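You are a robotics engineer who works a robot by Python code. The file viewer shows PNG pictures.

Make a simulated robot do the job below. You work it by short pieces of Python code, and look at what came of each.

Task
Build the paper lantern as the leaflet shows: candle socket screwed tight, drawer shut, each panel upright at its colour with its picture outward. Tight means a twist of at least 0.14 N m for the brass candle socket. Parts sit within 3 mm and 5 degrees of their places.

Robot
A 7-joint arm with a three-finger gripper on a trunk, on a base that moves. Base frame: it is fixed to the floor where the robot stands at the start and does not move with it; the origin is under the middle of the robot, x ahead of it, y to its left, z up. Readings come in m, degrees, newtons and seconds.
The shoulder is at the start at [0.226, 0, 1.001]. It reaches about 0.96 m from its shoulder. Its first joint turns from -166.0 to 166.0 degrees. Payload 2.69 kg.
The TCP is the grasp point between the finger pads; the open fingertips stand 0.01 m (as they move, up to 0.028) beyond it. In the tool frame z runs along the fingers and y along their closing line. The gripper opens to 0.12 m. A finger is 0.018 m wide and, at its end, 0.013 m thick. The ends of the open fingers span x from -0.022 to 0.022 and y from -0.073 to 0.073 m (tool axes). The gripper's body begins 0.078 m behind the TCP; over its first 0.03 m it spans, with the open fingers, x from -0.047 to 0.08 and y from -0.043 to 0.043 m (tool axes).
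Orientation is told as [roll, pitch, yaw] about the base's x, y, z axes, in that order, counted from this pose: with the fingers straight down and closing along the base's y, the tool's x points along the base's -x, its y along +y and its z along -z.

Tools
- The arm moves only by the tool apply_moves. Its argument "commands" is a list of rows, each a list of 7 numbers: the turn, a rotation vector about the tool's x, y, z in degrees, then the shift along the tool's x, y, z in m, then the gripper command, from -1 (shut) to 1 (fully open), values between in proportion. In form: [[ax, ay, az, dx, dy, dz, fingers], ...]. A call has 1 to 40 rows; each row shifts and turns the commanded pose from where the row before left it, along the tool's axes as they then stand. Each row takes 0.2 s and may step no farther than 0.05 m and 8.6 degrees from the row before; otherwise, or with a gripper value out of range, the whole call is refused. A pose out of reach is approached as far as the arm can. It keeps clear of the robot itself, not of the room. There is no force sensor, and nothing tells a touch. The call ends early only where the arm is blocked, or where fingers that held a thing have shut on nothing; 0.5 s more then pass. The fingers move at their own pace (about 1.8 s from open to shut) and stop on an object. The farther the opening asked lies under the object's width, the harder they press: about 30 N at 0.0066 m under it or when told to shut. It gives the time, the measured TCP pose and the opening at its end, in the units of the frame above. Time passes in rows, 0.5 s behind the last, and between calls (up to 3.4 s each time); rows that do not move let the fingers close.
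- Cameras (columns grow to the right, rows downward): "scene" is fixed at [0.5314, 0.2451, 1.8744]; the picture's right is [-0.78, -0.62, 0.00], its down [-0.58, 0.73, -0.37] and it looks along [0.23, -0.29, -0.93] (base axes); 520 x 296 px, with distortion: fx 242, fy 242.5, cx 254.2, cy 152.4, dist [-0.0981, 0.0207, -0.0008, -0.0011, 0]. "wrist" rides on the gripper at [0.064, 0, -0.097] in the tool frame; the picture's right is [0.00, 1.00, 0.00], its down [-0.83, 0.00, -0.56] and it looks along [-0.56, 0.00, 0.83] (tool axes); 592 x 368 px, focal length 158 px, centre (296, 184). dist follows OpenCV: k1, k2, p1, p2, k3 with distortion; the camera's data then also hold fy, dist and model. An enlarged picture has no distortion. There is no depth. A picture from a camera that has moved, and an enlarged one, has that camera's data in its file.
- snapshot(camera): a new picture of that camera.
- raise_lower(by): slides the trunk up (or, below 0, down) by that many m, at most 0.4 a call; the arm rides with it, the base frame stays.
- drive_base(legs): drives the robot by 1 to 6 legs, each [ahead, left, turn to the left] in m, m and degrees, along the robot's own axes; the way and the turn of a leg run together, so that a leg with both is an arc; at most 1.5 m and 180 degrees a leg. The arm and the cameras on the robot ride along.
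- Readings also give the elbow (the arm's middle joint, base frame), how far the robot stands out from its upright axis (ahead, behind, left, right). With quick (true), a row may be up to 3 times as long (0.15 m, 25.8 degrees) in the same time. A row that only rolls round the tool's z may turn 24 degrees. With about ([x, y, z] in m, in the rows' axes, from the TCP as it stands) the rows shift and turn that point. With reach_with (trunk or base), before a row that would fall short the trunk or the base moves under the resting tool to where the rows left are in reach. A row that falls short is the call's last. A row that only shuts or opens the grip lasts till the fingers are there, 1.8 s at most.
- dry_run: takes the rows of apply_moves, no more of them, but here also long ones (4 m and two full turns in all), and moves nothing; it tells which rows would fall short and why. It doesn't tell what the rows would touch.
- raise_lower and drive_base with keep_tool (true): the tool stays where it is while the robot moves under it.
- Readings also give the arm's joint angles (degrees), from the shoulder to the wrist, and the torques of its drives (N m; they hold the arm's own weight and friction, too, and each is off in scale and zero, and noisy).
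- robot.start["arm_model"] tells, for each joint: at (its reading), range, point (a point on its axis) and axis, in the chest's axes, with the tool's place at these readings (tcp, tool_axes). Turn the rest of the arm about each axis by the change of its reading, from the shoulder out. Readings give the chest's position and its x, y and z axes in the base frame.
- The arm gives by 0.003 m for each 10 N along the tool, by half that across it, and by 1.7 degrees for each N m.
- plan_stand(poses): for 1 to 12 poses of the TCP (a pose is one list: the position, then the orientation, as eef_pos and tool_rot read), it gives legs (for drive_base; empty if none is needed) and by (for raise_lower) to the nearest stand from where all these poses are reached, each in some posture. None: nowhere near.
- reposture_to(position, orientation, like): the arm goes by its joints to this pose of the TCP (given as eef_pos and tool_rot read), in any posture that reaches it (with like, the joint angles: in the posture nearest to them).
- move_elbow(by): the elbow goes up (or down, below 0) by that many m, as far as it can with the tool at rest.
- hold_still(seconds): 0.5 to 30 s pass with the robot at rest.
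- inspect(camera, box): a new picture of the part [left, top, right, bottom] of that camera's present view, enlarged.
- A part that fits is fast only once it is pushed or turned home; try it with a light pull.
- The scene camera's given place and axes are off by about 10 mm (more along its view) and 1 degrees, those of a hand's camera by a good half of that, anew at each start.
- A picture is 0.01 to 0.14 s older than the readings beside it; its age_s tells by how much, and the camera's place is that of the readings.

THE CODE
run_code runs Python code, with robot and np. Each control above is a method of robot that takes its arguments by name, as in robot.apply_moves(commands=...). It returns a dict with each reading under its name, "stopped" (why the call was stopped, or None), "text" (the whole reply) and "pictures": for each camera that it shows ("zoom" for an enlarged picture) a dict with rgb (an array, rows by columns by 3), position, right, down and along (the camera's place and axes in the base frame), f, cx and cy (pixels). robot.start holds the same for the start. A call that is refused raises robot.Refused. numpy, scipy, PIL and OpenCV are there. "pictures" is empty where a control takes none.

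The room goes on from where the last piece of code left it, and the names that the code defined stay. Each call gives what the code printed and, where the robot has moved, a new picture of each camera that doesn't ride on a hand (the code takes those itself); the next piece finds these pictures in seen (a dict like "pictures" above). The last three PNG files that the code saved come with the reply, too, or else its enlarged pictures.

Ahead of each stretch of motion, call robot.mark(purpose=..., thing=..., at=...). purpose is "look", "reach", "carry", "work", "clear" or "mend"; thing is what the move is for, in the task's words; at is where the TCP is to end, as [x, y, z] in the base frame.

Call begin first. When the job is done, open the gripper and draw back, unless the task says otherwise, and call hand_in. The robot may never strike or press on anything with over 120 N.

Request:
begin()

```text
The code runs in /workdir/runs/start0.
t: 0.0
eef_pos: [0.5082, -0.2403, 1.0765]
tool_rot: [0.0, -0.1, 0.0]
opening: 0.1201
joint angles: [-20.7, 113.3, 56.5, 107.1, 55.4, 111.6, 79.8]
joint torques: [-0.65, 13.05, -9.77, -3.79, -0.05, 0.21, -0.2]
elbow: [0.5389, 0.0883, 1.1593]
trunk travel left (down, up): [-0.578, 0.035]
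robot x, y, heading: [0.0026, 0.0036, -0.1]
stands out: [0.608, 0.306, 0.306, 0.322]
chest position: [0.1268, -0.0002, 0.9998]
chest axes: [[1.0, 0.0, 0.0], [0.0, 1.0, 0.0], [0.0, 0.0, 1.0]]
at 0 s; pictures: scene
```

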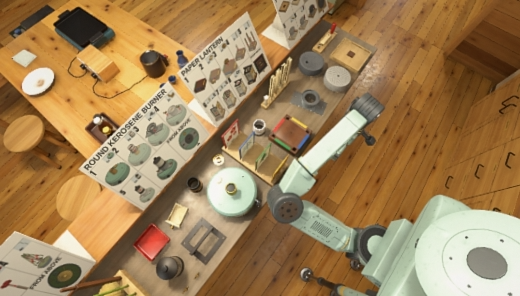

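```python
from PIL import Image
print(robot.start.keys())
print(robot.start['text'])
print(robot.start['arm_model'])
def sv(p,name,scale=1):
    im=Image.fromarray(np.asarray(p['rgb']).astype(np.uint8))
    if scale!=1: im=im.resize((int(im.width*scale),int(im.height*scale)),Image.LANCZOS)
    im.save(name)
r=robot.inspect(camera='scene',box=[175,5,285,130]); z=r['pictures']['zoom']; print({k:(v if k!='rgb' else v.shape) for k,v in z.items()}); sv(z,'a.png')
r=robot.inspect(camera='scene',box=[210,90,330,190]); z=r['pictures']['zoom']; sv(z,'b.png')
r=robot.inspect(camera='scene',box=[255,15,385,125]); z=r['pictures']['zoom']; sv(z,'c.png')
```

```text
dict_keys(['stopped', 'text', 't', 'eef_pos', 'tool_rot', 'opening', 'joint angles', 'joint torques', 'elbow', 'trunk travel left (down, up)', 'robot x, y, heading', 'stands out', 'chest position', 'chest axes', 'pictures', 'arm_model'])
t: 0.0
eef_pos: [0.5082, -0.2403, 1.0765]
tool_rot: [0.0, -0.1, 0.0]
opening: 0.1201
joint angles: [-20.7, 113.3, 56.5, 107.1, 55.4, 111.6, 79.8]
joint torques: [-0.65, 13.05, -9.77, -3.79, -0.05, 0.21, -0.2]
elbow: [0.5389, 0.0883, 1.1593]
trunk travel left (down, up): [-0.578, 0.035]
robot x, y, heading: [0.0026, 0.0036, -0.1]
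stands out: [0.608, 0.306, 0.306, 0.322]
chest position: [0.1268, -0.0002, 0.9998]
chest axes: [[1.0, 0.0, 0.0], [0.0, 1.0, 0.0], [0.0, 0.0, 1.0]]
{'at': [-20.7, 113.33, 56.53, 107.08, 55.44, 111.55, 79.77], 'range': [[-164.0, 164.0], [-66.0, 124.0], [-147.0, 147.0], [2.0, 147.0], [-164.0, 164.0], [-115.0, 115.0], [-172.0, 172.0]], 'point': [[0.1, 0.0, 0.1], [0.1, 0.0, 0.0], [0.1928, 0.0351, 0.0428], [0.4124, 0.0866, 0.1604], [0.4232, -0.0168, 0.2214], [0.3827, -0.2408, 0.3114], [0.3826, -0.2408, 0.2414]], 'axis': [[0.0, 0.0, -1.0], [0.3535, -0.9355, 0.0], [0.859, 0.3246, 0.396], [0.5039, -0.3991, -0.766], [-0.1657, -0.915, 0.3677], [0.984, -0.1783, -0.0003], [-0.0003, -0.0004, -1.0]], 'slides': [False, False, False, False, False, False, False], 'tcp': [0.3826, -0.2409, 0.076], 'tool_axes': [[-1.0, 0.0007, 0.0003], [0.0007, 1.0, -0.0004], [-0.0003, -0.0004, -1.0]]}
{'position': array([0.5314, 0.2451, 1.8744]), 'right': array([-0.7834, -0.6215,  0.    ]), 'down': array([-0.578 ,  0.7286, -0.3676]), 'along': array([ 0.2284, -0.288 , -0.93  ]), 'f': 544.4, 'cx': 316.8, 'cy': 345.7, 'age_s': 0.104, 'rgb': (295, 520, 3)}
at 0 s; pictures: a.png, b.png, c.png
```

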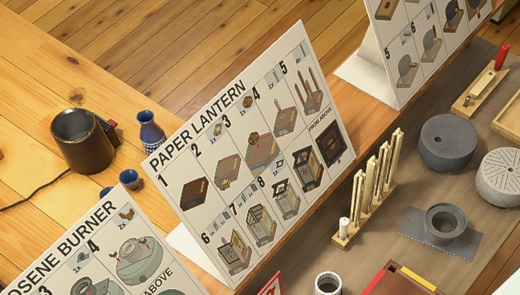

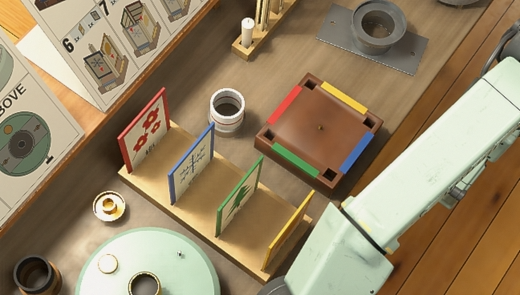

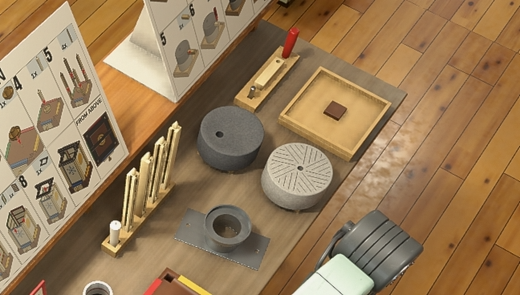

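```python
def zoom(box,name=None,scale=2,cam='scene'):
    r=robot.inspect(camera=cam,box=list(box)); z=r['pictures']['zoom']
    if name: sv(z,name,scale)
    return z
z1=zoom([180,50,260,95],'a.png',2.5)
z2=zoom([205,15,285,60],'b.png',2.5)
z3=zoom([195,80,275,125],'c.png',2.5)
```

```text
at 0 s; pictures: a.png, b.png, c.png
```

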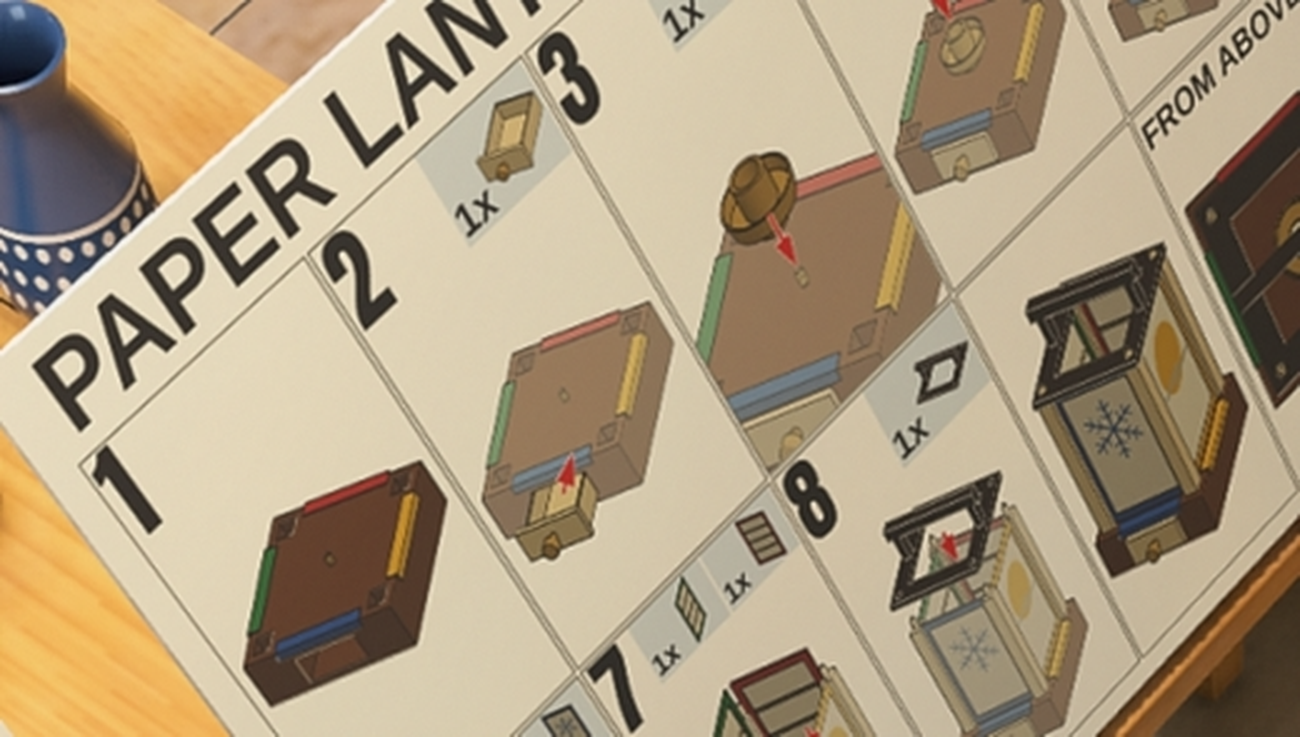

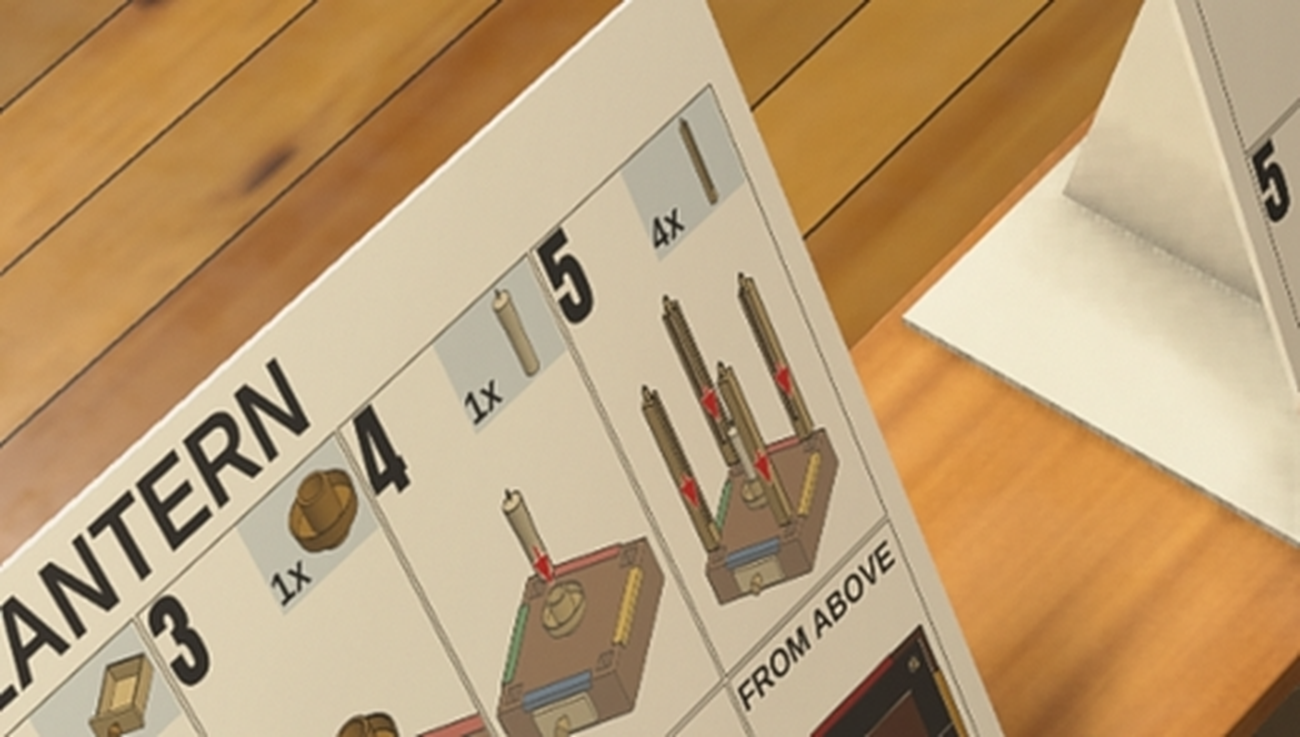

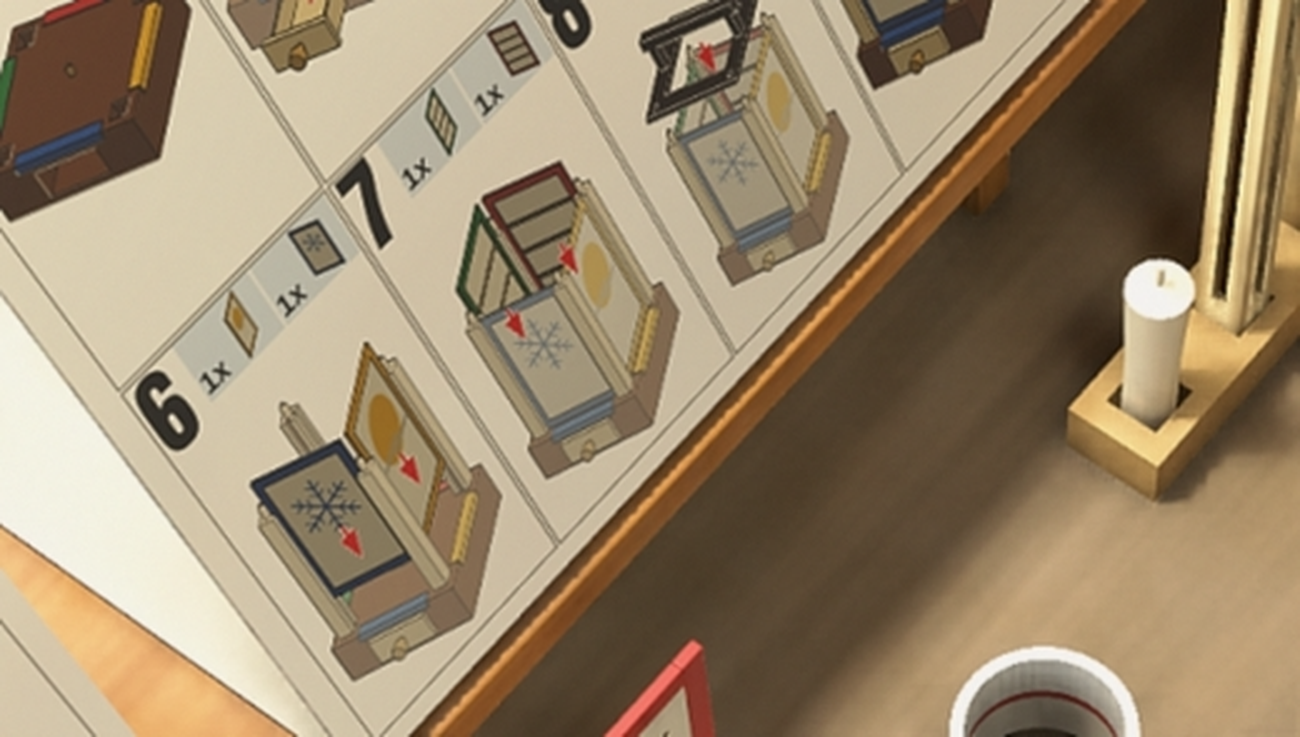

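```python
z1=zoom([225,45,285,95],'a.png',2.5)
z2=zoom([150,195,240,270],'b.png',2.5)
z3=zoom([195,130,275,180],'c.png',2.5)
for z in (z1,z2,z3): print({k:(v if k!='rgb' else v.shape) for k,v in z.items()})
```

```text
{'position': array([0.5314, 0.2451, 1.8744]), 'right': array([-0.7834, -0.6215,  0.    ]), 'down': array([-0.578 ,  0.7286, -0.3676]), 'along': array([ 0.2284, -0.288 , -0.93  ]), 'f': 1381.5, 'cx': 254.8, 'cy': 623.9, 'age_s': 0.104, 'rgb': (295, 520, 3)}
{'position': array([0.5314, 0.2451, 1.8744]), 'right': array([-0.7834, -0.6215,  0.    ]), 'down': array([-0.578 ,  0.7286, -0.3676]), 'along': array([ 0.2284, -0.288 , -0.93  ]), 'f': 896.4, 'cx': 487.2, 'cy': -158.2, 'age_s': 0.104, 'rgb': (295, 520, 3)}
{'position': array([0.5314, 0.2451, 1.8744]), 'right': array([-0.7834, -0.6215,  0.    ]), 'down': array([-0.578 ,  0.7286, -0.3676]), 'along': array([ 0.2284, -0.288 , -0.93  ]), 'f': 1425.6, 'cx': 374.0, 'cy': 132.0, 'age_s': 0.104, 'rgb': (295, 520, 3)}
at 0 s; pictures: a.png, b.png, c.png
```

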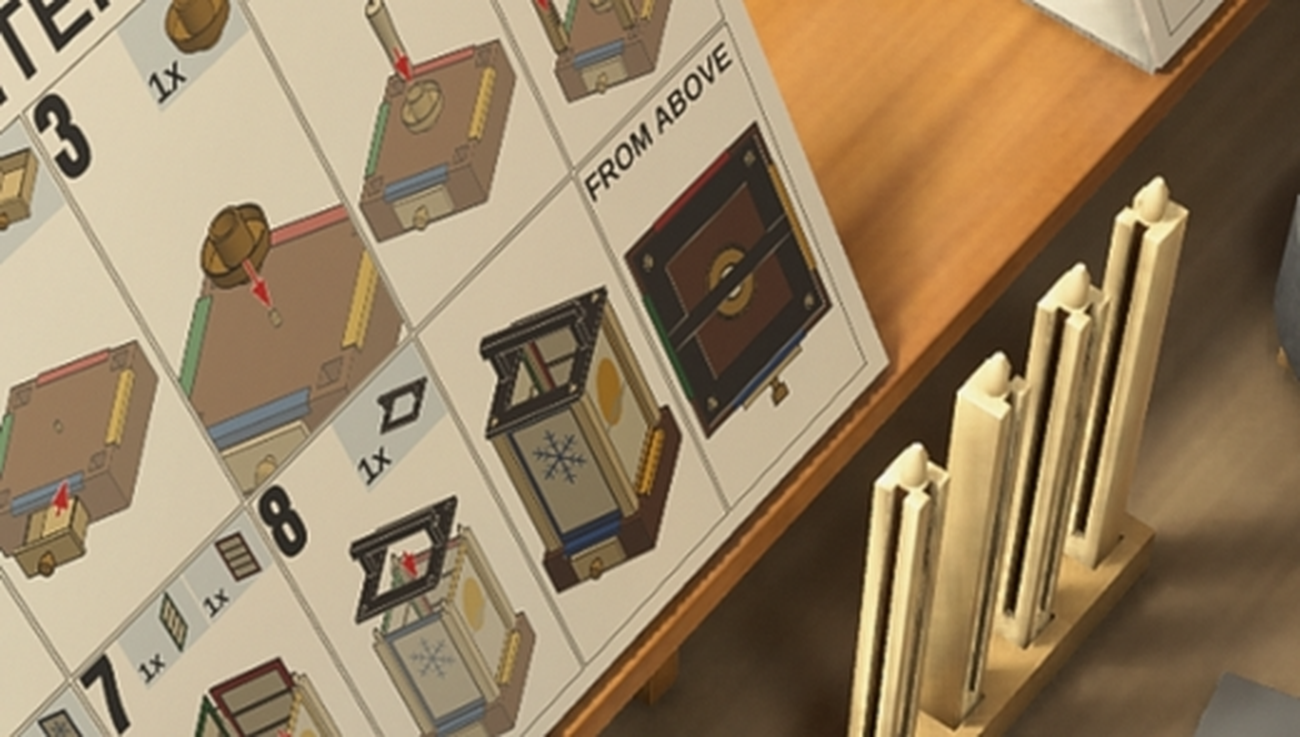

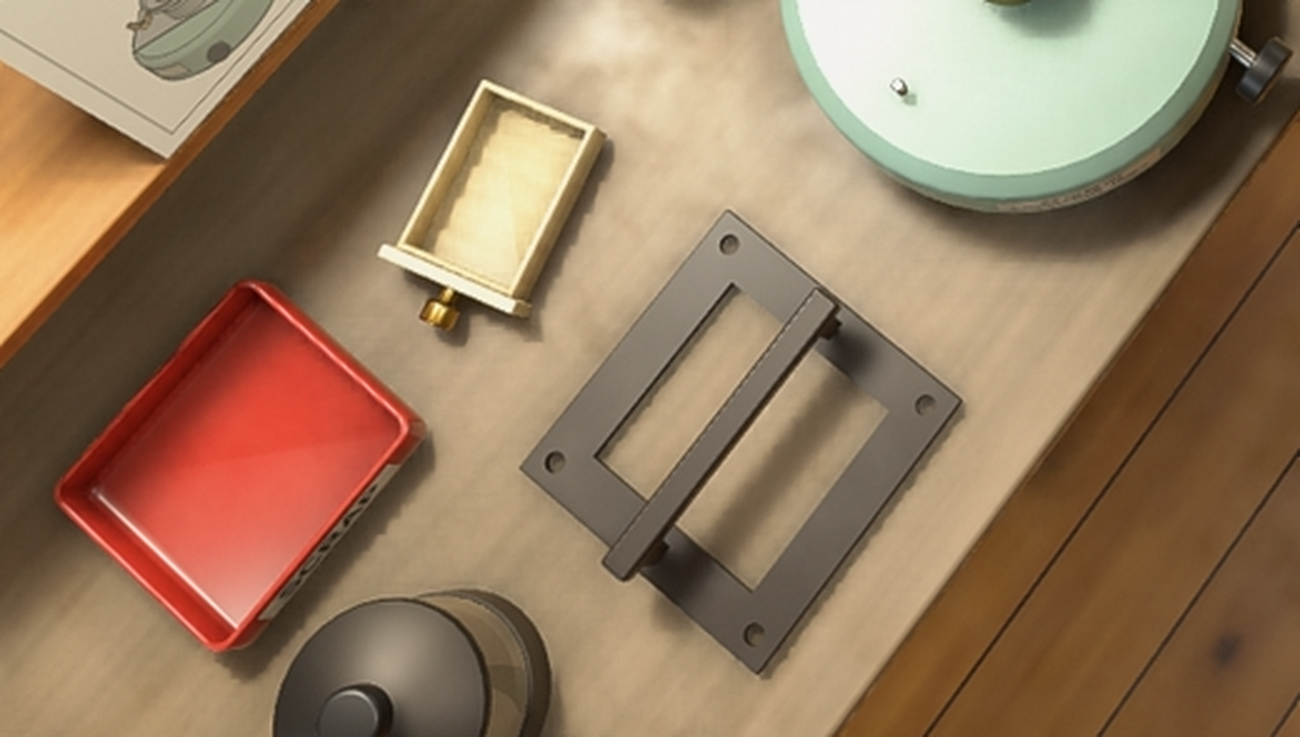

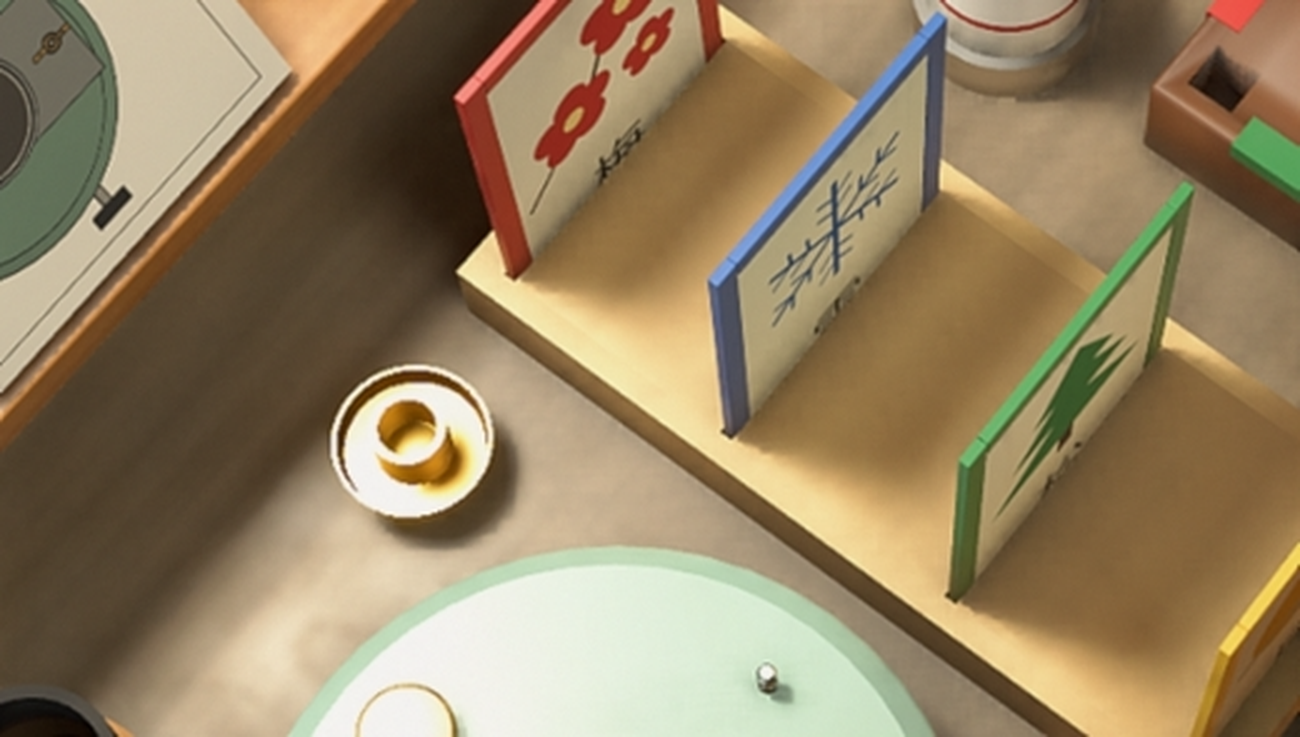

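```python
w0=robot.snapshot(camera='wrist')['pictures']['wrist']; sv(w0,'a.png',2)
print({k:(v if k!='rgb' else v.shape) for k,v in w0.items()})
zb=zoom([255,105,325,160],'b.png',2.5)
zp=zoom([245,55,305,115],'c.png',2.5)
for z in (zb,zp): print({k:(v if k!='rgb' else v.shape) for k,v in z.items()})
print({k:(v if k!='rgb' else v.shape) for k,v in robot.start['pictures']['scene'].items()})
```

```text
{'position': array([ 0.4446, -0.2405,  1.1728]), 'right': array([-0.0055,  1.    , -0.0017]), 'down': array([0.8314, 0.0055, 0.5556]), 'along': array([ 0.5556,  0.0017, -0.8314]), 'f': 158.3, 'cx': 296.0, 'cy': 184.0, 'age_s': 0.034, 'rgb': (368, 592, 3)}
{'position': array([0.5314, 0.2451, 1.8744]), 'right': array([-0.7834, -0.6215,  0.    ]), 'down': array([-0.578 ,  0.7286, -0.3676]), 'along': array([ 0.2284, -0.288 , -0.93  ]), 'f': 1287.6, 'cx': 67.1, 'cy': 254.6, 'age_s': 0.104, 'rgb': (295, 520, 3)}
{'position': array([0.5314, 0.2451, 1.8744]), 'right': array([-0.7834, -0.6215,  0.    ]), 'down': array([-0.578 ,  0.7286, -0.3676]), 'along': array([ 0.2284, -0.288 , -0.93  ]), 'f': 1157.9, 'cx': 158.0, 'cy': 474.2, 'age_s': 0.104, 'rgb': (295, 520, 3)}
{'position': array([0.5314, 0.2451, 1.8744]), 'right': array([-0.7834, -0.6215,  0.    ]), 'down': array([-0.578 ,  0.7286, -0.3676]), 'along': array([ 0.2284, -0.288 , -0.93  ]), 'f': 242.0, 'cx': 254.2, 'cy': 152.4, 'fy': 242.5, 'dist': array([-0.0981,  0.0207, -0.0008, -0.0011,  0.    ]), 'model': 'radial', 'age_s': 0.104, 'rgb': (296, 520, 3)}
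at 0 s; pictures: a.png, b.png, c.png
```

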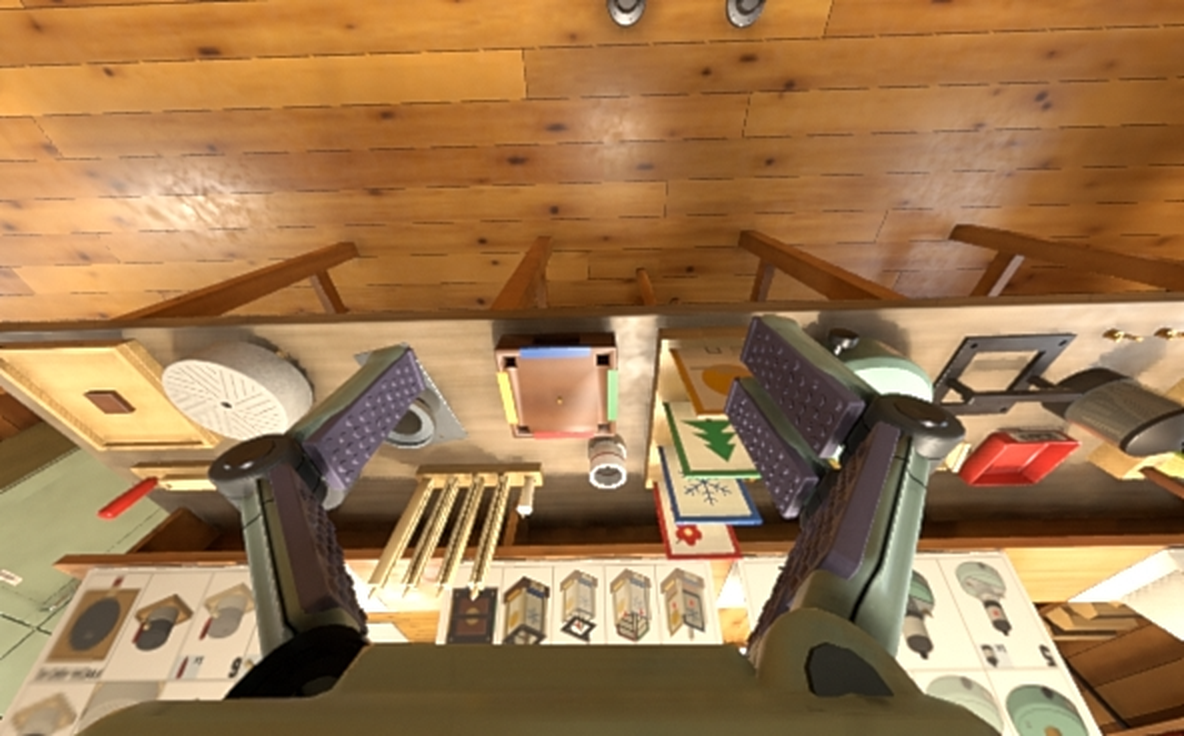

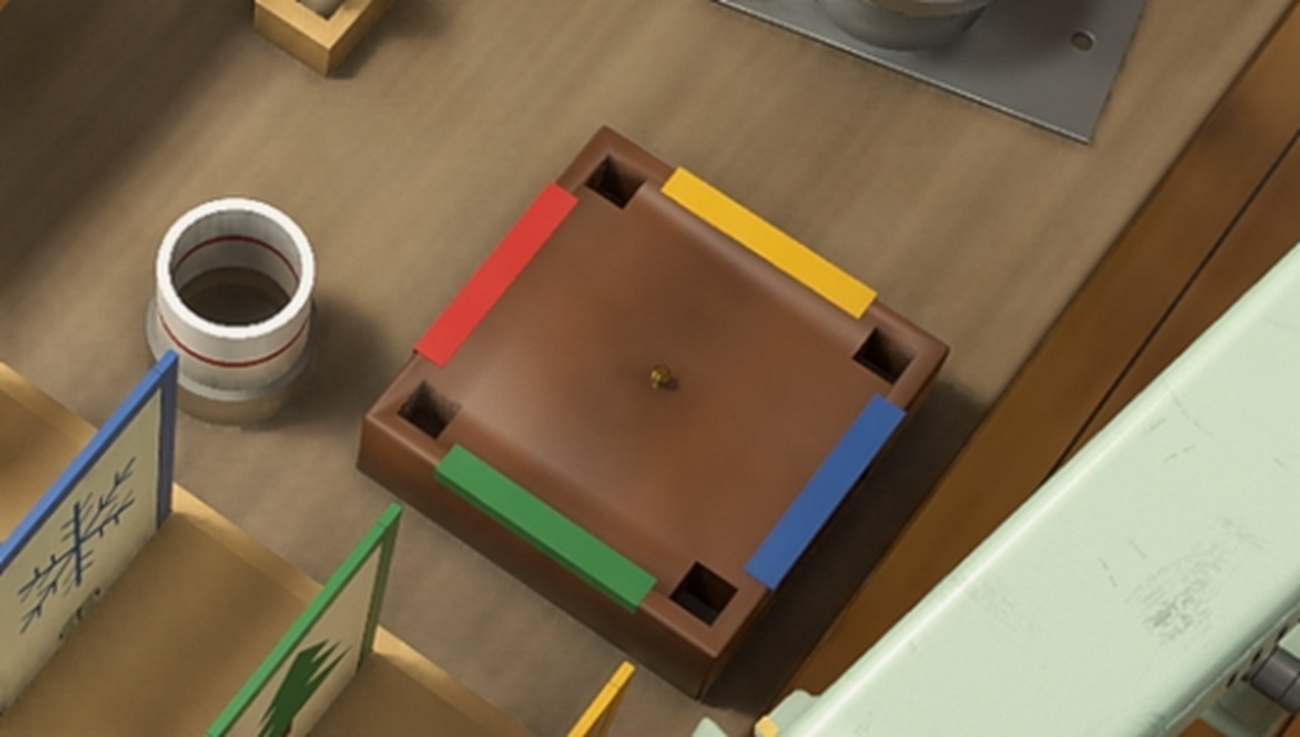

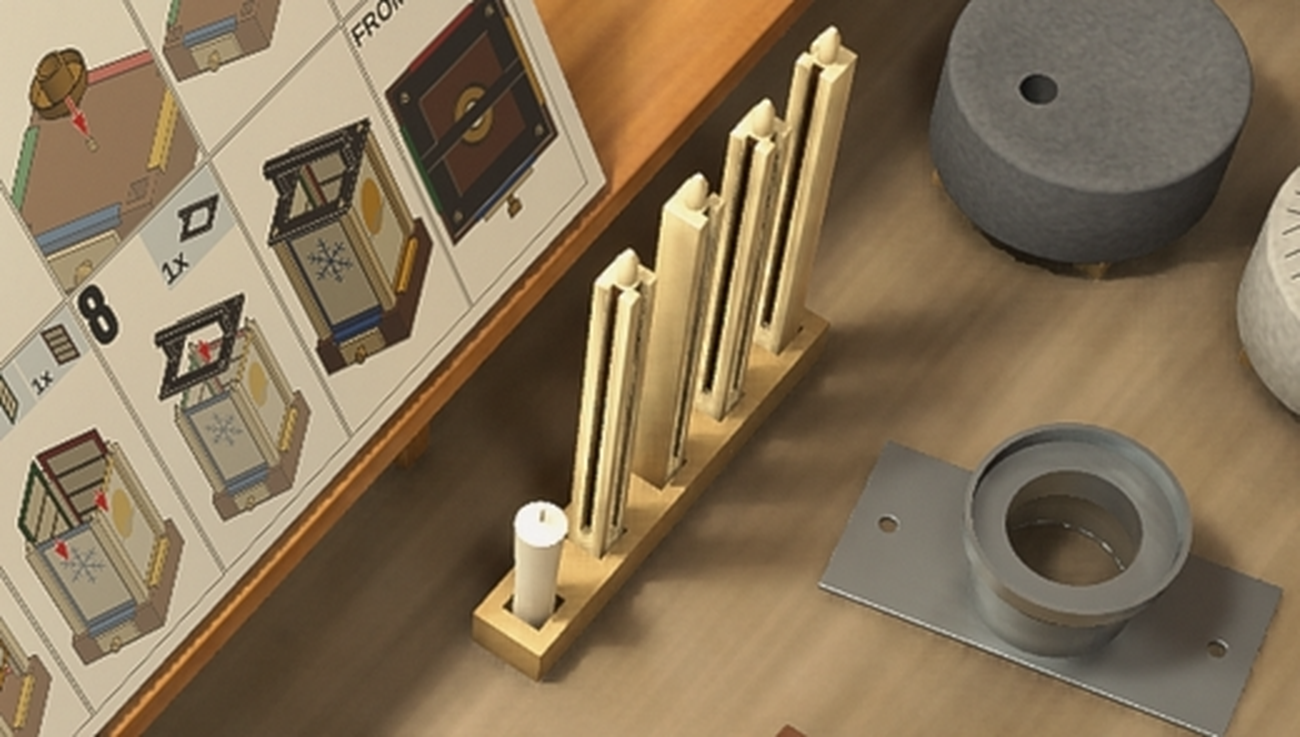

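```python
wb=zoom([230,160,330,222],'a.png',2,'wrist')
wp=zoom([180,225,290,305],'b.png',2,'wrist')
wr=zoom([305,155,425,285],'c.png',2,'wrist')
for z in (wb,wp,wr): print({k:(v if k!='rgb' else v.shape) for k,v in z.items()})
```

```text
{'position': array([ 0.4446, -0.2405,  1.1728]), 'right': array([-0.0055,  1.    , -0.0017]), 'down': array([0.8314, 0.0055, 0.5556]), 'along': array([ 0.5556,  0.0017, -0.8314]), 'f': 937.4, 'cx': 390.7, 'cy': 142.6, 'age_s': 0.034, 'rgb': (368, 592, 3)}
{'position': array([ 0.4446, -0.2405,  1.1728]), 'right': array([-0.0055,  1.    , -0.0017]), 'down': array([0.8314, 0.0055, 0.5556]), 'along': array([ 0.5556,  0.0017, -0.8314]), 'f': 728.4, 'cx': 576.6, 'cy': -188.6, 'age_s': 0.034, 'rgb': (368, 592, 3)}
{'position': array([ 0.4446, -0.2405,  1.1728]), 'right': array([-0.0055,  1.    , -0.0017]), 'down': array([0.8314, 0.0055, 0.5556]), 'along': array([ 0.5556,  0.0017, -0.8314]), 'f': 448.2, 'cx': 100.7, 'cy': 82.1, 'age_s': 0.034, 'rgb': (368, 592, 3)}
at 0 s; pictures: a.png, b.png, c.png
```

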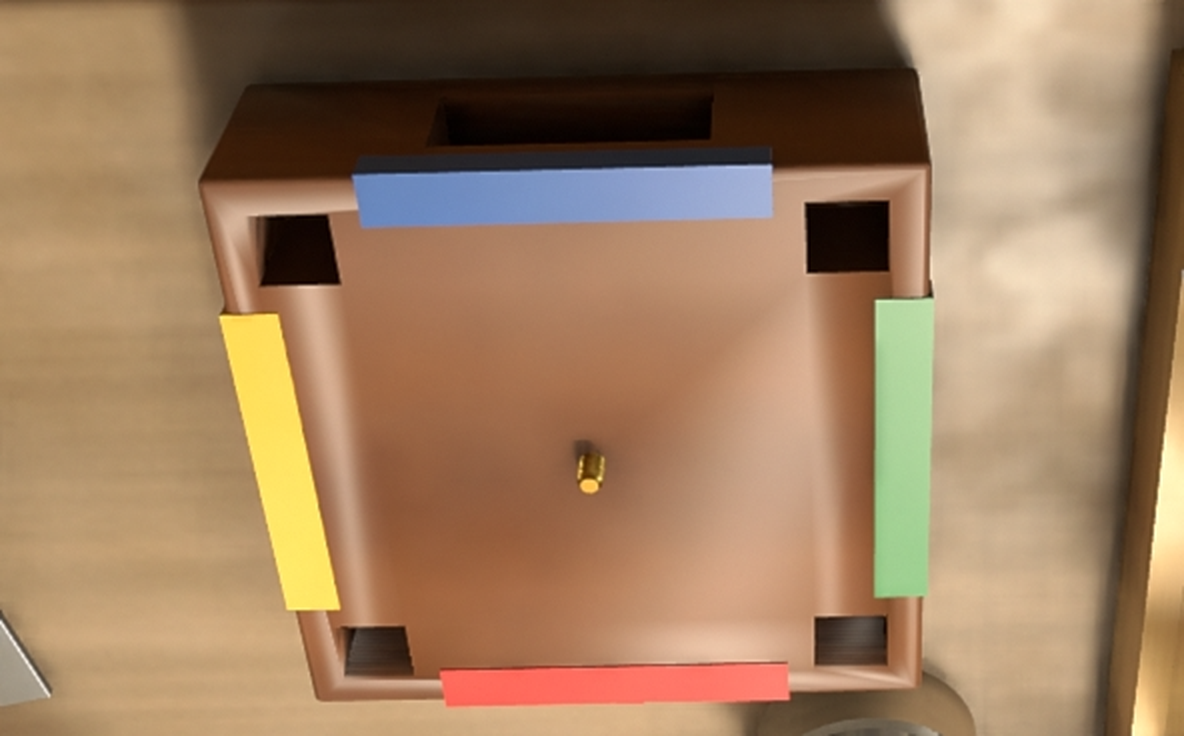

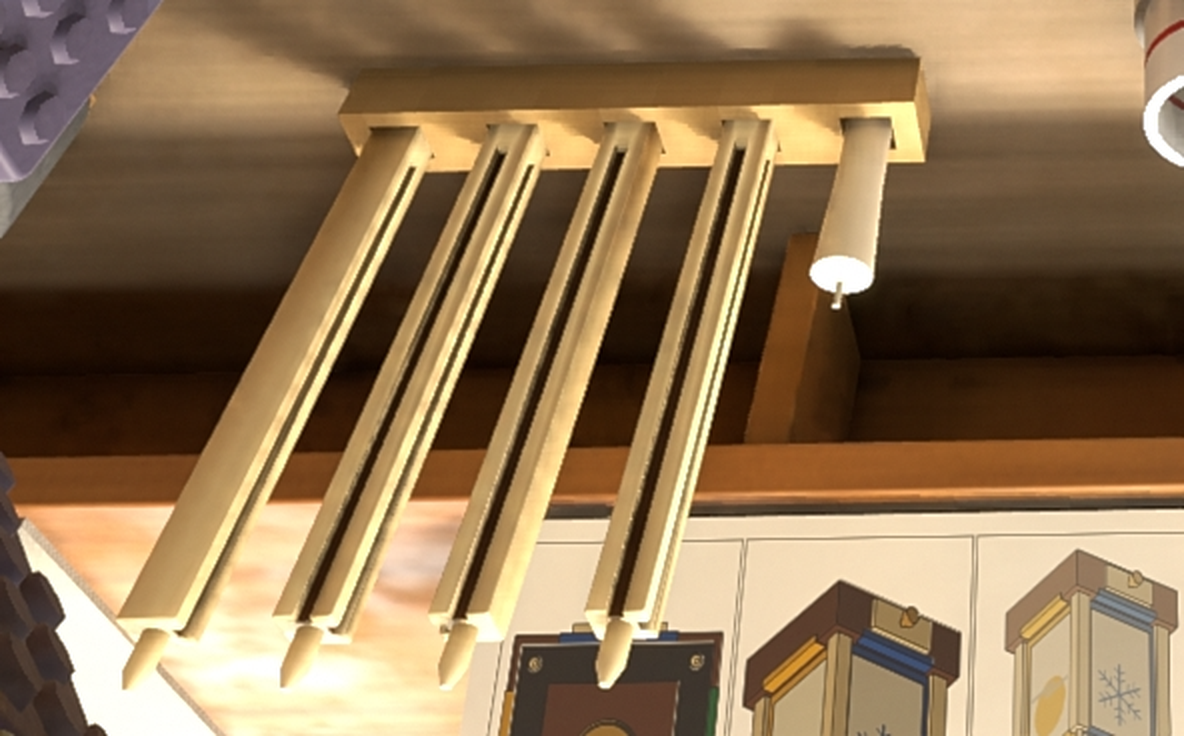

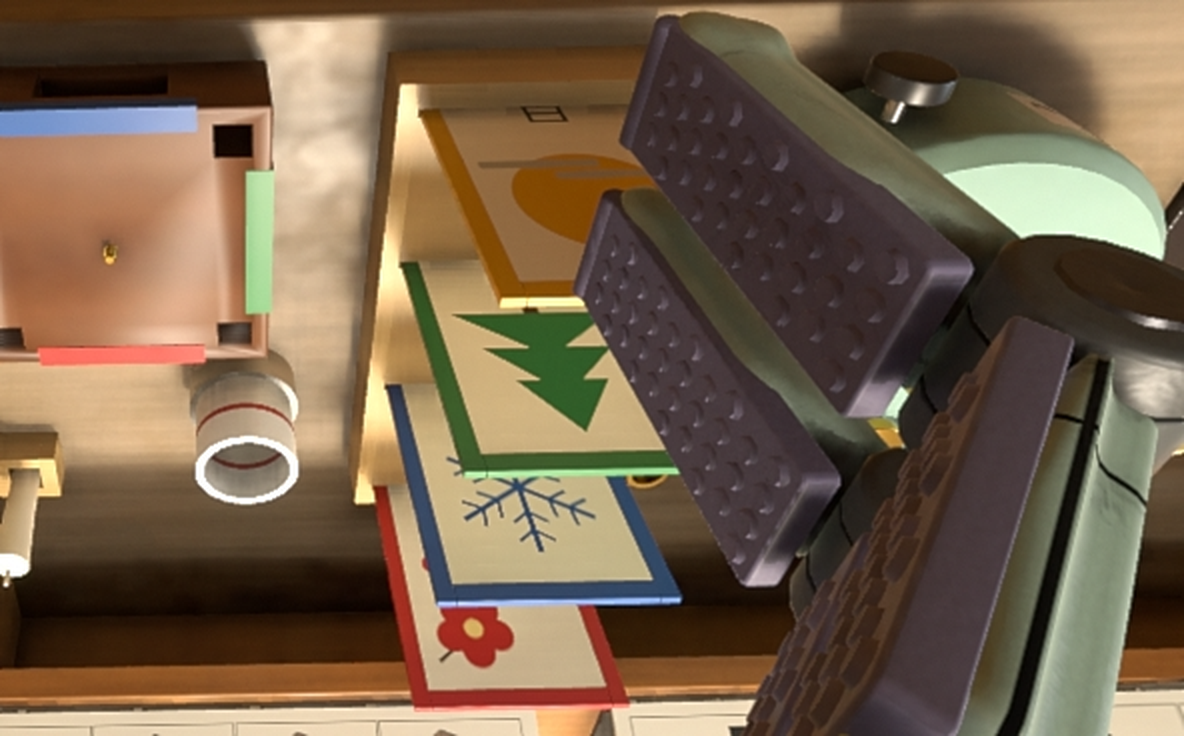

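```python
import cv2, scipy
from scipy.spatial.transform import Rotation as Ro
from scipy.optimize import least_squares
np.set_printoptions(precision=4,suppress=True,linewidth=160)
def ray(p,u,v,s=1):
    u=(u+0.5)/s-0.5; v=(v+0.5)/s-0.5
    d=np.array(p['along'])+np.array(p['right'])*(u-p['cx'])/p['f']+np.array(p['down'])*(v-p['cy'])/p['f']
    return np.array(p['position']),d/np.linalg.norm(d)
def tri(*rs):
    A=np.zeros((3,3));b=np.zeros(3)
    for o,d in rs:
        M=np.eye(3)-np.outer(d,d);A+=M;b+=M@o
    x=np.linalg.solve(A,b)
    return x,[np.linalg.norm(np.cross(x-o,d)) for o,d in rs]
def onz(p,u,v,z,s=1):
    o,d=ray(p,u,v,s); return o+d*(z-o[2])/d[2]
pairs={'r_o-':((556,182),(446,706)),'r_o+':((415,350),(789,699)),'r_i-':((579,196),(440,671)),'r_i+':((440,366),(788,664)),
'y_o+':((680,167),(288,610)),'y_o-':((877,294),(220,316)),'y_i+':((662,189),(340,609)),'y_i-':((861,315),(278,314)),
'b_o-':((905,411),(352,174)),'b_o+':((772,590),(772,164)),'b_i-':((878,394),(362,228)),'b_i+':((745,571),(772,217)),
'g_i+':((456,444),(875,597)),'g_i-':((657,580),(875,300)),'g_o+':((436,466),(928,596)),'g_o-':((638,605),(934,297)),'stud':((658,372),(590,486))}
for k,(a,b) in pairs.items():
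    x,e=tri(ray(zb,*a,2.5),ray(wb,*b,2)); print(k,x,np.array(e))
pp={'tip1':((630,250),(606,686)),'tip2':((699,175),(445,686)),'tip3':((767,100),(285,686)),'tip4':((833,28),(127,688)),'wick':((543,508),(835,306)),'rackc_top':((541,657),(914,101)),'rackc_bot':((541,681),(919,58))}
for k,(a,b) in pp.items():
    x,e=tri(ray(zp,*a,2.5),ray(wp,*b,2)); print(k,x,np.array(e))
```

```text
r_o- [ 0.7903 -0.3155  0.8369] [0.0093 0.0093]
r_o+ [ 0.7925 -0.2301  0.8308] [0.0094 0.0094]
r_i- [ 0.7807 -0.3168  0.8345] [0.009 0.009]
r_i+ [ 0.7817 -0.2307  0.8294] [0.009 0.009]
y_o+ [ 0.7578 -0.3497  0.837 ] [0.0098 0.0098]
y_o- [ 0.6723 -0.3525  0.8353] [0.0104 0.0104]
y_i+ [ 0.7579 -0.3378  0.8365] [0.0095 0.0095]
y_i- [ 0.6722 -0.3409  0.8349] [0.0096 0.0096]
b_o- [ 0.6401 -0.3224  0.8278] [0.0101 0.0101]
b_o+ [ 0.6401 -0.2357  0.8212] [0.0093 0.0093]
b_i- [ 0.6511 -0.3206  0.8314] [0.0104 0.0104]
b_i+ [ 0.6516 -0.2353  0.8237] [0.0097 0.0097]
g_i+ [ 0.7594 -0.2096  0.8282] [0.0091 0.0091]
g_i- [ 0.6739 -0.2126  0.8233] [0.0092 0.0092]
g_o+ [ 0.7595 -0.1972  0.8284] [0.0083 0.0083]
g_o- [ 0.6734 -0.2     0.8232] [0.0086 0.0086]
stud [ 0.7175 -0.2756  0.8364] [0.0101 0.0101]
tip1 [ 0.913  -0.3836  0.9979] [0.0069 0.0069]
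tip2 [ 0.9128 -0.4277  0.9983] [0.007 0.007]
tip3 [ 0.9129 -0.4719  0.9988] [0.0066 0.0066]
tip4 [ 0.9125 -0.5149  0.9999] [0.0062 0.0062]
wick [ 0.9145 -0.3401  0.8842] [0.0086 0.0086]
rackc_top [ 0.8982 -0.3218  0.8116] [0.0088 0.0088]
rackc_bot [ 0.8978 -0.3226  0.7916] [0.0088 0.0088]
at 0 s; pictures: none, as the robot has not moved
```

```python
r=robot.snapshot(camera='wrist'); print(r['text']); print({k:v for k,v in r.items() if k not in('pictures','text')})
f1=zoom([135,160,235,262],'a.png',2,'wrist')
f2=zoom([350,150,450,265],'b.png',2,'wrist')
f3=zoom([455,155,555,245],'c.png',2,'wrist')
for z in (f1,f2,f3): print({k:(v if k!='rgb' else v.shape) for k,v in z.items()})
print([m for m in dir(robot) if not m.startswith('_')])
```

```text
taken
{'stopped': None, 'taken': ''}
{'position': array([ 0.4446, -0.2405,  1.1728]), 'right': array([-0.0055,  1.    , -0.0017]), 'down': array([0.8314, 0.0055, 0.5556]), 'along': array([ 0.5556,  0.0017, -0.8314]), 'f': 571.3, 'cx': 696.5, 'cy': 86.6, 'age_s': 0.034, 'rgb': (368, 592, 3)}
{'position': array([ 0.4446, -0.2405,  1.1728]), 'right': array([-0.0055,  1.    , -0.0017]), 'down': array([0.8314, 0.0055, 0.5556]), 'along': array([ 0.5556,  0.0017, -0.8314]), 'f': 506.7, 'cx': -36.8, 'cy': 108.8, 'age_s': 0.034, 'rgb': (368, 592, 3)}
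{'position': array([ 0.4446, -0.2405,  1.1728]), 'right': array([-0.0055,  1.    , -0.0017]), 'down': array([0.8314, 0.0055, 0.5556]), 'along': array([ 0.5556,  0.0017, -0.8314]), 'f': 647.4, 'cx': -558.6, 'cy': 118.6, 'age_s': 0.034, 'rgb': (368, 592, 3)}
['Refused', 'start']
at 0 s; pictures: a.png, b.png, c.png
```

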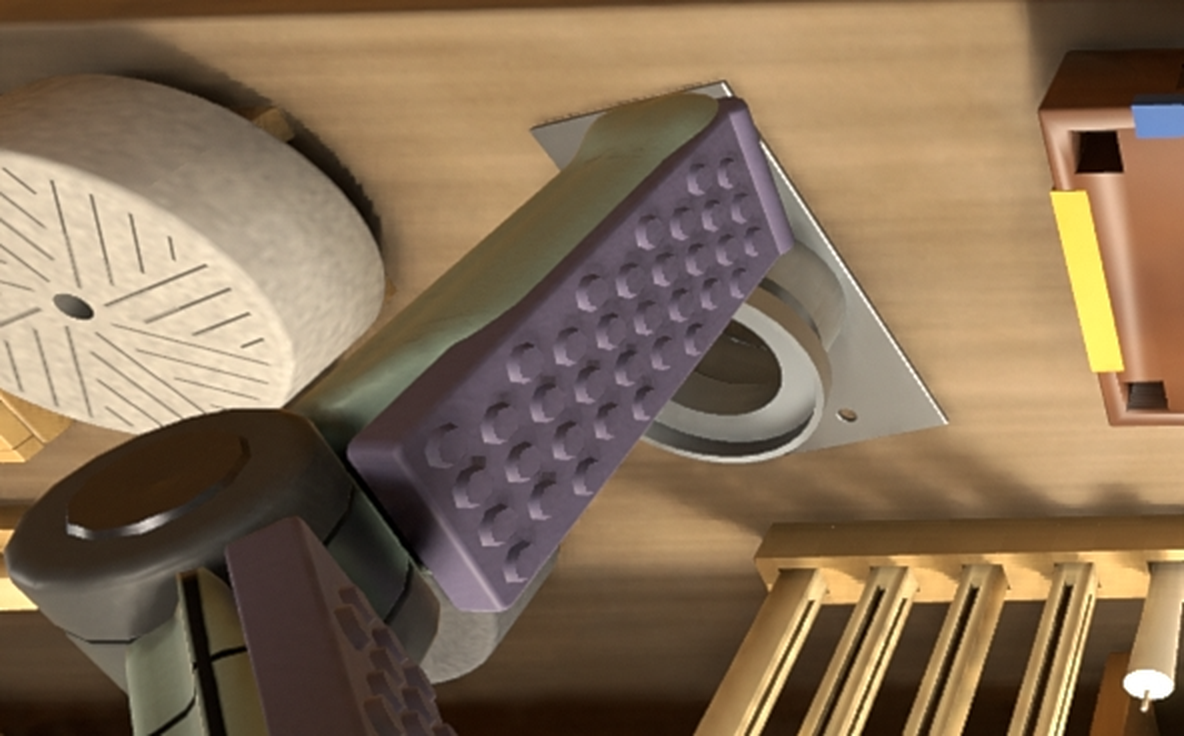

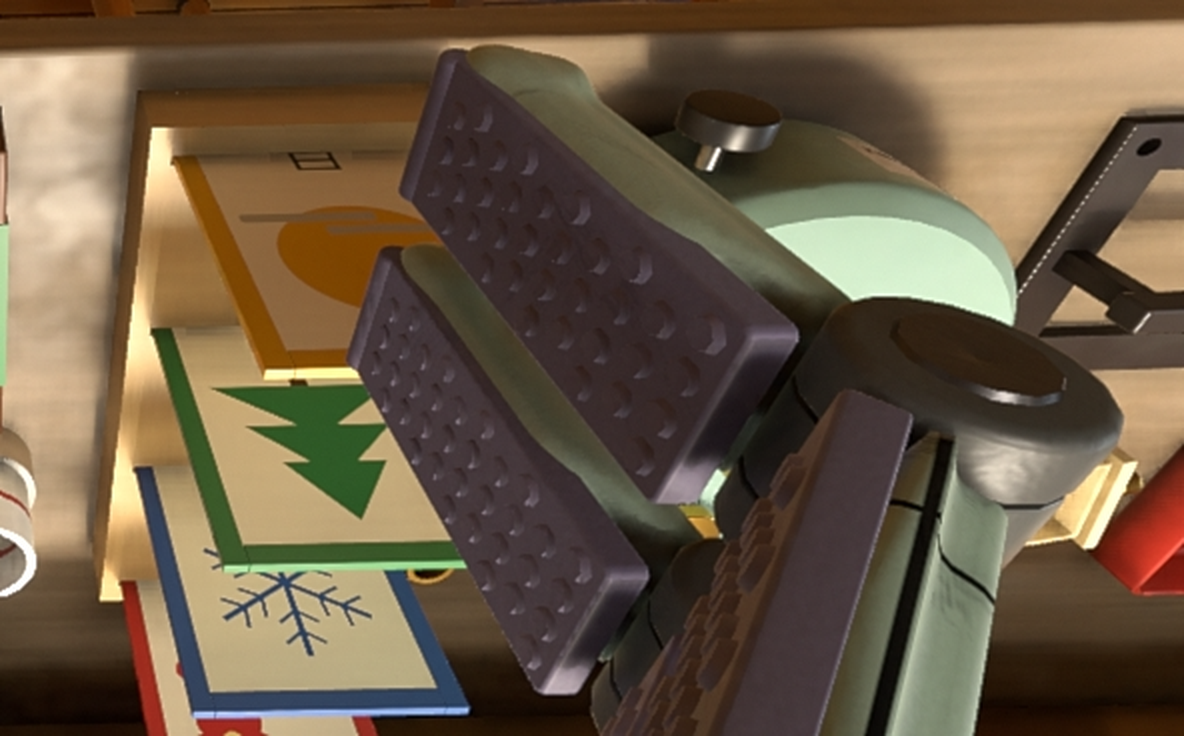

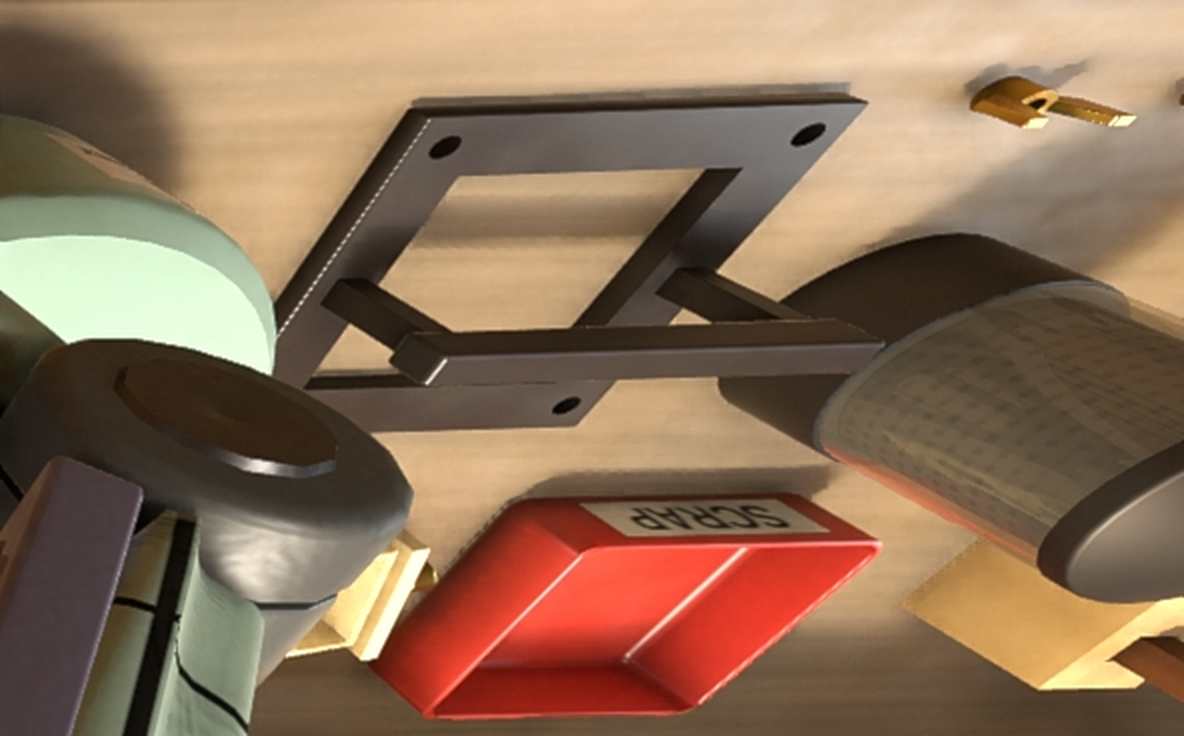

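```python
# nominal hand camera mount
R0=np.diag([-1.,1,-1])
def Rof(rpy): return Ro.from_euler('xyz',rpy,degrees=True).as_matrix()@R0
def rpyof(R): return Ro.from_matrix(R@R0.T).as_euler('xyz',degrees=True)
def camT(p):
    R=np.array([p['right'],p['down'],p['along']]).T
    U,_,V=np.linalg.svd(R); T=np.eye(4); T[:3,:3]=U@V; T[:3,3]=p['position']; return T
def mkT(R,t):
    T=np.eye(4);T[:3,:3]=R;T[:3,3]=t;return T
def dT(v): return mkT(Ro.from_rotvec(v[3:6]).as_matrix(),v[:3])
def vecT(T): return np.r_[T[:3,3],Ro.from_matrix(T[:3,:3]).as_rotvec()]
inv=np.linalg.inv
def nrm(p,u,v,s=1):
    u=(u+0.5)/s-0.5; v=(v+0.5)/s-0.5
    return np.array([(u-p['cx'])/p['f'],(v-p['cy'])/p['f']])
obs=[]
for k,(a,b) in pairs.items(): obs+= [('S',k,nrm(zb,*a,2.5)),('W0',k,nrm(wb,*b,2))]
for k,(a,b) in pp.items(): obs+= [('S',k,nrm(zp,*a,2.5)),('W0',k,nrm(wp,*b,2))]
tf={'tf--':((963,402),(428,118)),'tf-+':((760,672),(868,102)),'tf++':((521,468),(577,425)),'th--':((925,404),(445,147)),'th-+':((754,633),(808,134)),'th++':((555,461),(566,405))}
for k,(a,b) in tf.items(): obs+= [('S',k,nrm(z2,*a,2.5)),('W0',k,nrm(f3,*b,2))]
obs+=[('S','pl1',nrm(zp,888,523,2.5)),('W0','pl1',nrm(f1,847,415,2)),('S','pl2',nrm(zp,819,585,2.5)),('W0','pl2',nrm(f1,947,423,2))]
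obs=[o for o in obs if o[1] not in('pl1','pl2')]
names=sorted({o[1] for o in obs})
TS=camT(zb);TW=camT(wb)
def initpt(k,cams):
    rs=[]
    for c,n,x in obs:
        if n==k:
            T=cams[c]; d=T[:3,:3]@np.r_[x,1]; rs.append((T[:3,3],d/np.linalg.norm(d)))
    return tri(*rs)[0]
P0=np.array([initpt(k,{'S':TS,'W0':TW}) for k in names])
def res(x):
    cams={'S':TS@dT(x[:6]),'W0':TW@dT(x[6:12])}; P=x[12:].reshape(-1,3); r=[]
    for c,n,m in obs:
        q=(inv(cams[c])@np.r_[P[names.index(n)],1]); r+=list((q[:2]/q[2]-m)/(0.0006 if c=='S' else 0.0012))
    r+=list(x[:6]/np.r_[.007,.007,.012,[np.radians(.7)]*3]); r+=list(x[6:12]/np.r_[.004,.004,.006,[np.radians(.4)]*3])
    for g in (('r_','y_','b_','g_'),('tf','th'),('tip',)):
        zz=np.array([P[i,2] for i,n in enumerate(names) if n.startswith(g)]); r+=list((zz-zz.mean())/0.0002)
    return np.array(r)
s=least_squares(res,np.r_[np.zeros(12),P0.ravel()],loss='soft_l1')
print(s.cost,s.x[:3],np.degrees(s.x[3:6]),s.x[6:9],np.degrees(s.x[9:12]))
for n,p in zip(names,s.x[12:].reshape(-1,3)): print(n,p)
TSc=TS@dT(s.x[:6]); TWc=TW@dT(s.x[6:12])
def sz(p,u,v,z,s=2.5,T=None):
    T=TSc if T is None else T
    d=T[:3,:3]@np.r_[nrm(p,u,v,s),1]; return T[:3,3]+d*(z-T[2,3])/d[2]
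```

```text
12.730279951345882 [ 0.0026 -0.0045 -0.0041] [ 0.4949  0.0041 -0.7941] [ 0.0013 -0.0005  0.0017] [ 0.1134 -0.0498  0.1428]
b_i+ [ 0.6532 -0.2409  0.8316]
b_i- [ 0.6563 -0.3284  0.8317]
b_o+ [ 0.6408 -0.2409  0.8316]
b_o- [ 0.6437 -0.3289  0.8316]
g_i+ [ 0.7624 -0.2156  0.8316]
g_i- [ 0.6748 -0.2183  0.8316]
g_o+ [ 0.7622 -0.2031  0.8316]
g_o- [ 0.6741 -0.2057  0.8316]
r_i+ [ 0.7856 -0.2368  0.8316]
r_i- [ 0.7883 -0.325   0.8316]
r_o+ [ 0.7972 -0.2365  0.8316]
r_o- [ 0.7996 -0.3245  0.8317]
rackc_bot [ 0.908  -0.3312  0.7867]
rackc_top [ 0.9086 -0.3304  0.8067]
stud [ 0.7223 -0.2826  0.8377]
tf++ [0.7839 0.4225 0.7904]
tf-+ [0.6423 0.4151 0.7904]
tf-- [0.6484 0.2743 0.7904]
th++ [0.7739 0.4108 0.7904]
th-+ [0.6547 0.4055 0.7904]
th-- [0.6599 0.2871 0.7904]
tip1 [ 0.9287 -0.3946  0.9928]
tip2 [ 0.9297 -0.4406  0.9927]
tip3 [ 0.931  -0.4869  0.9927]
tip4 [ 0.9324 -0.5327  0.9927]
wick [ 0.9269 -0.3493  0.879 ]
y_i+ [ 0.7667 -0.3473  0.8317]
y_i- [ 0.6789 -0.35    0.8317]
y_o+ [ 0.7671 -0.3599  0.8316]
y_o- [ 0.6795 -0.3623  0.8316]
at 0 s; pictures: none, as the robot has not moved
```

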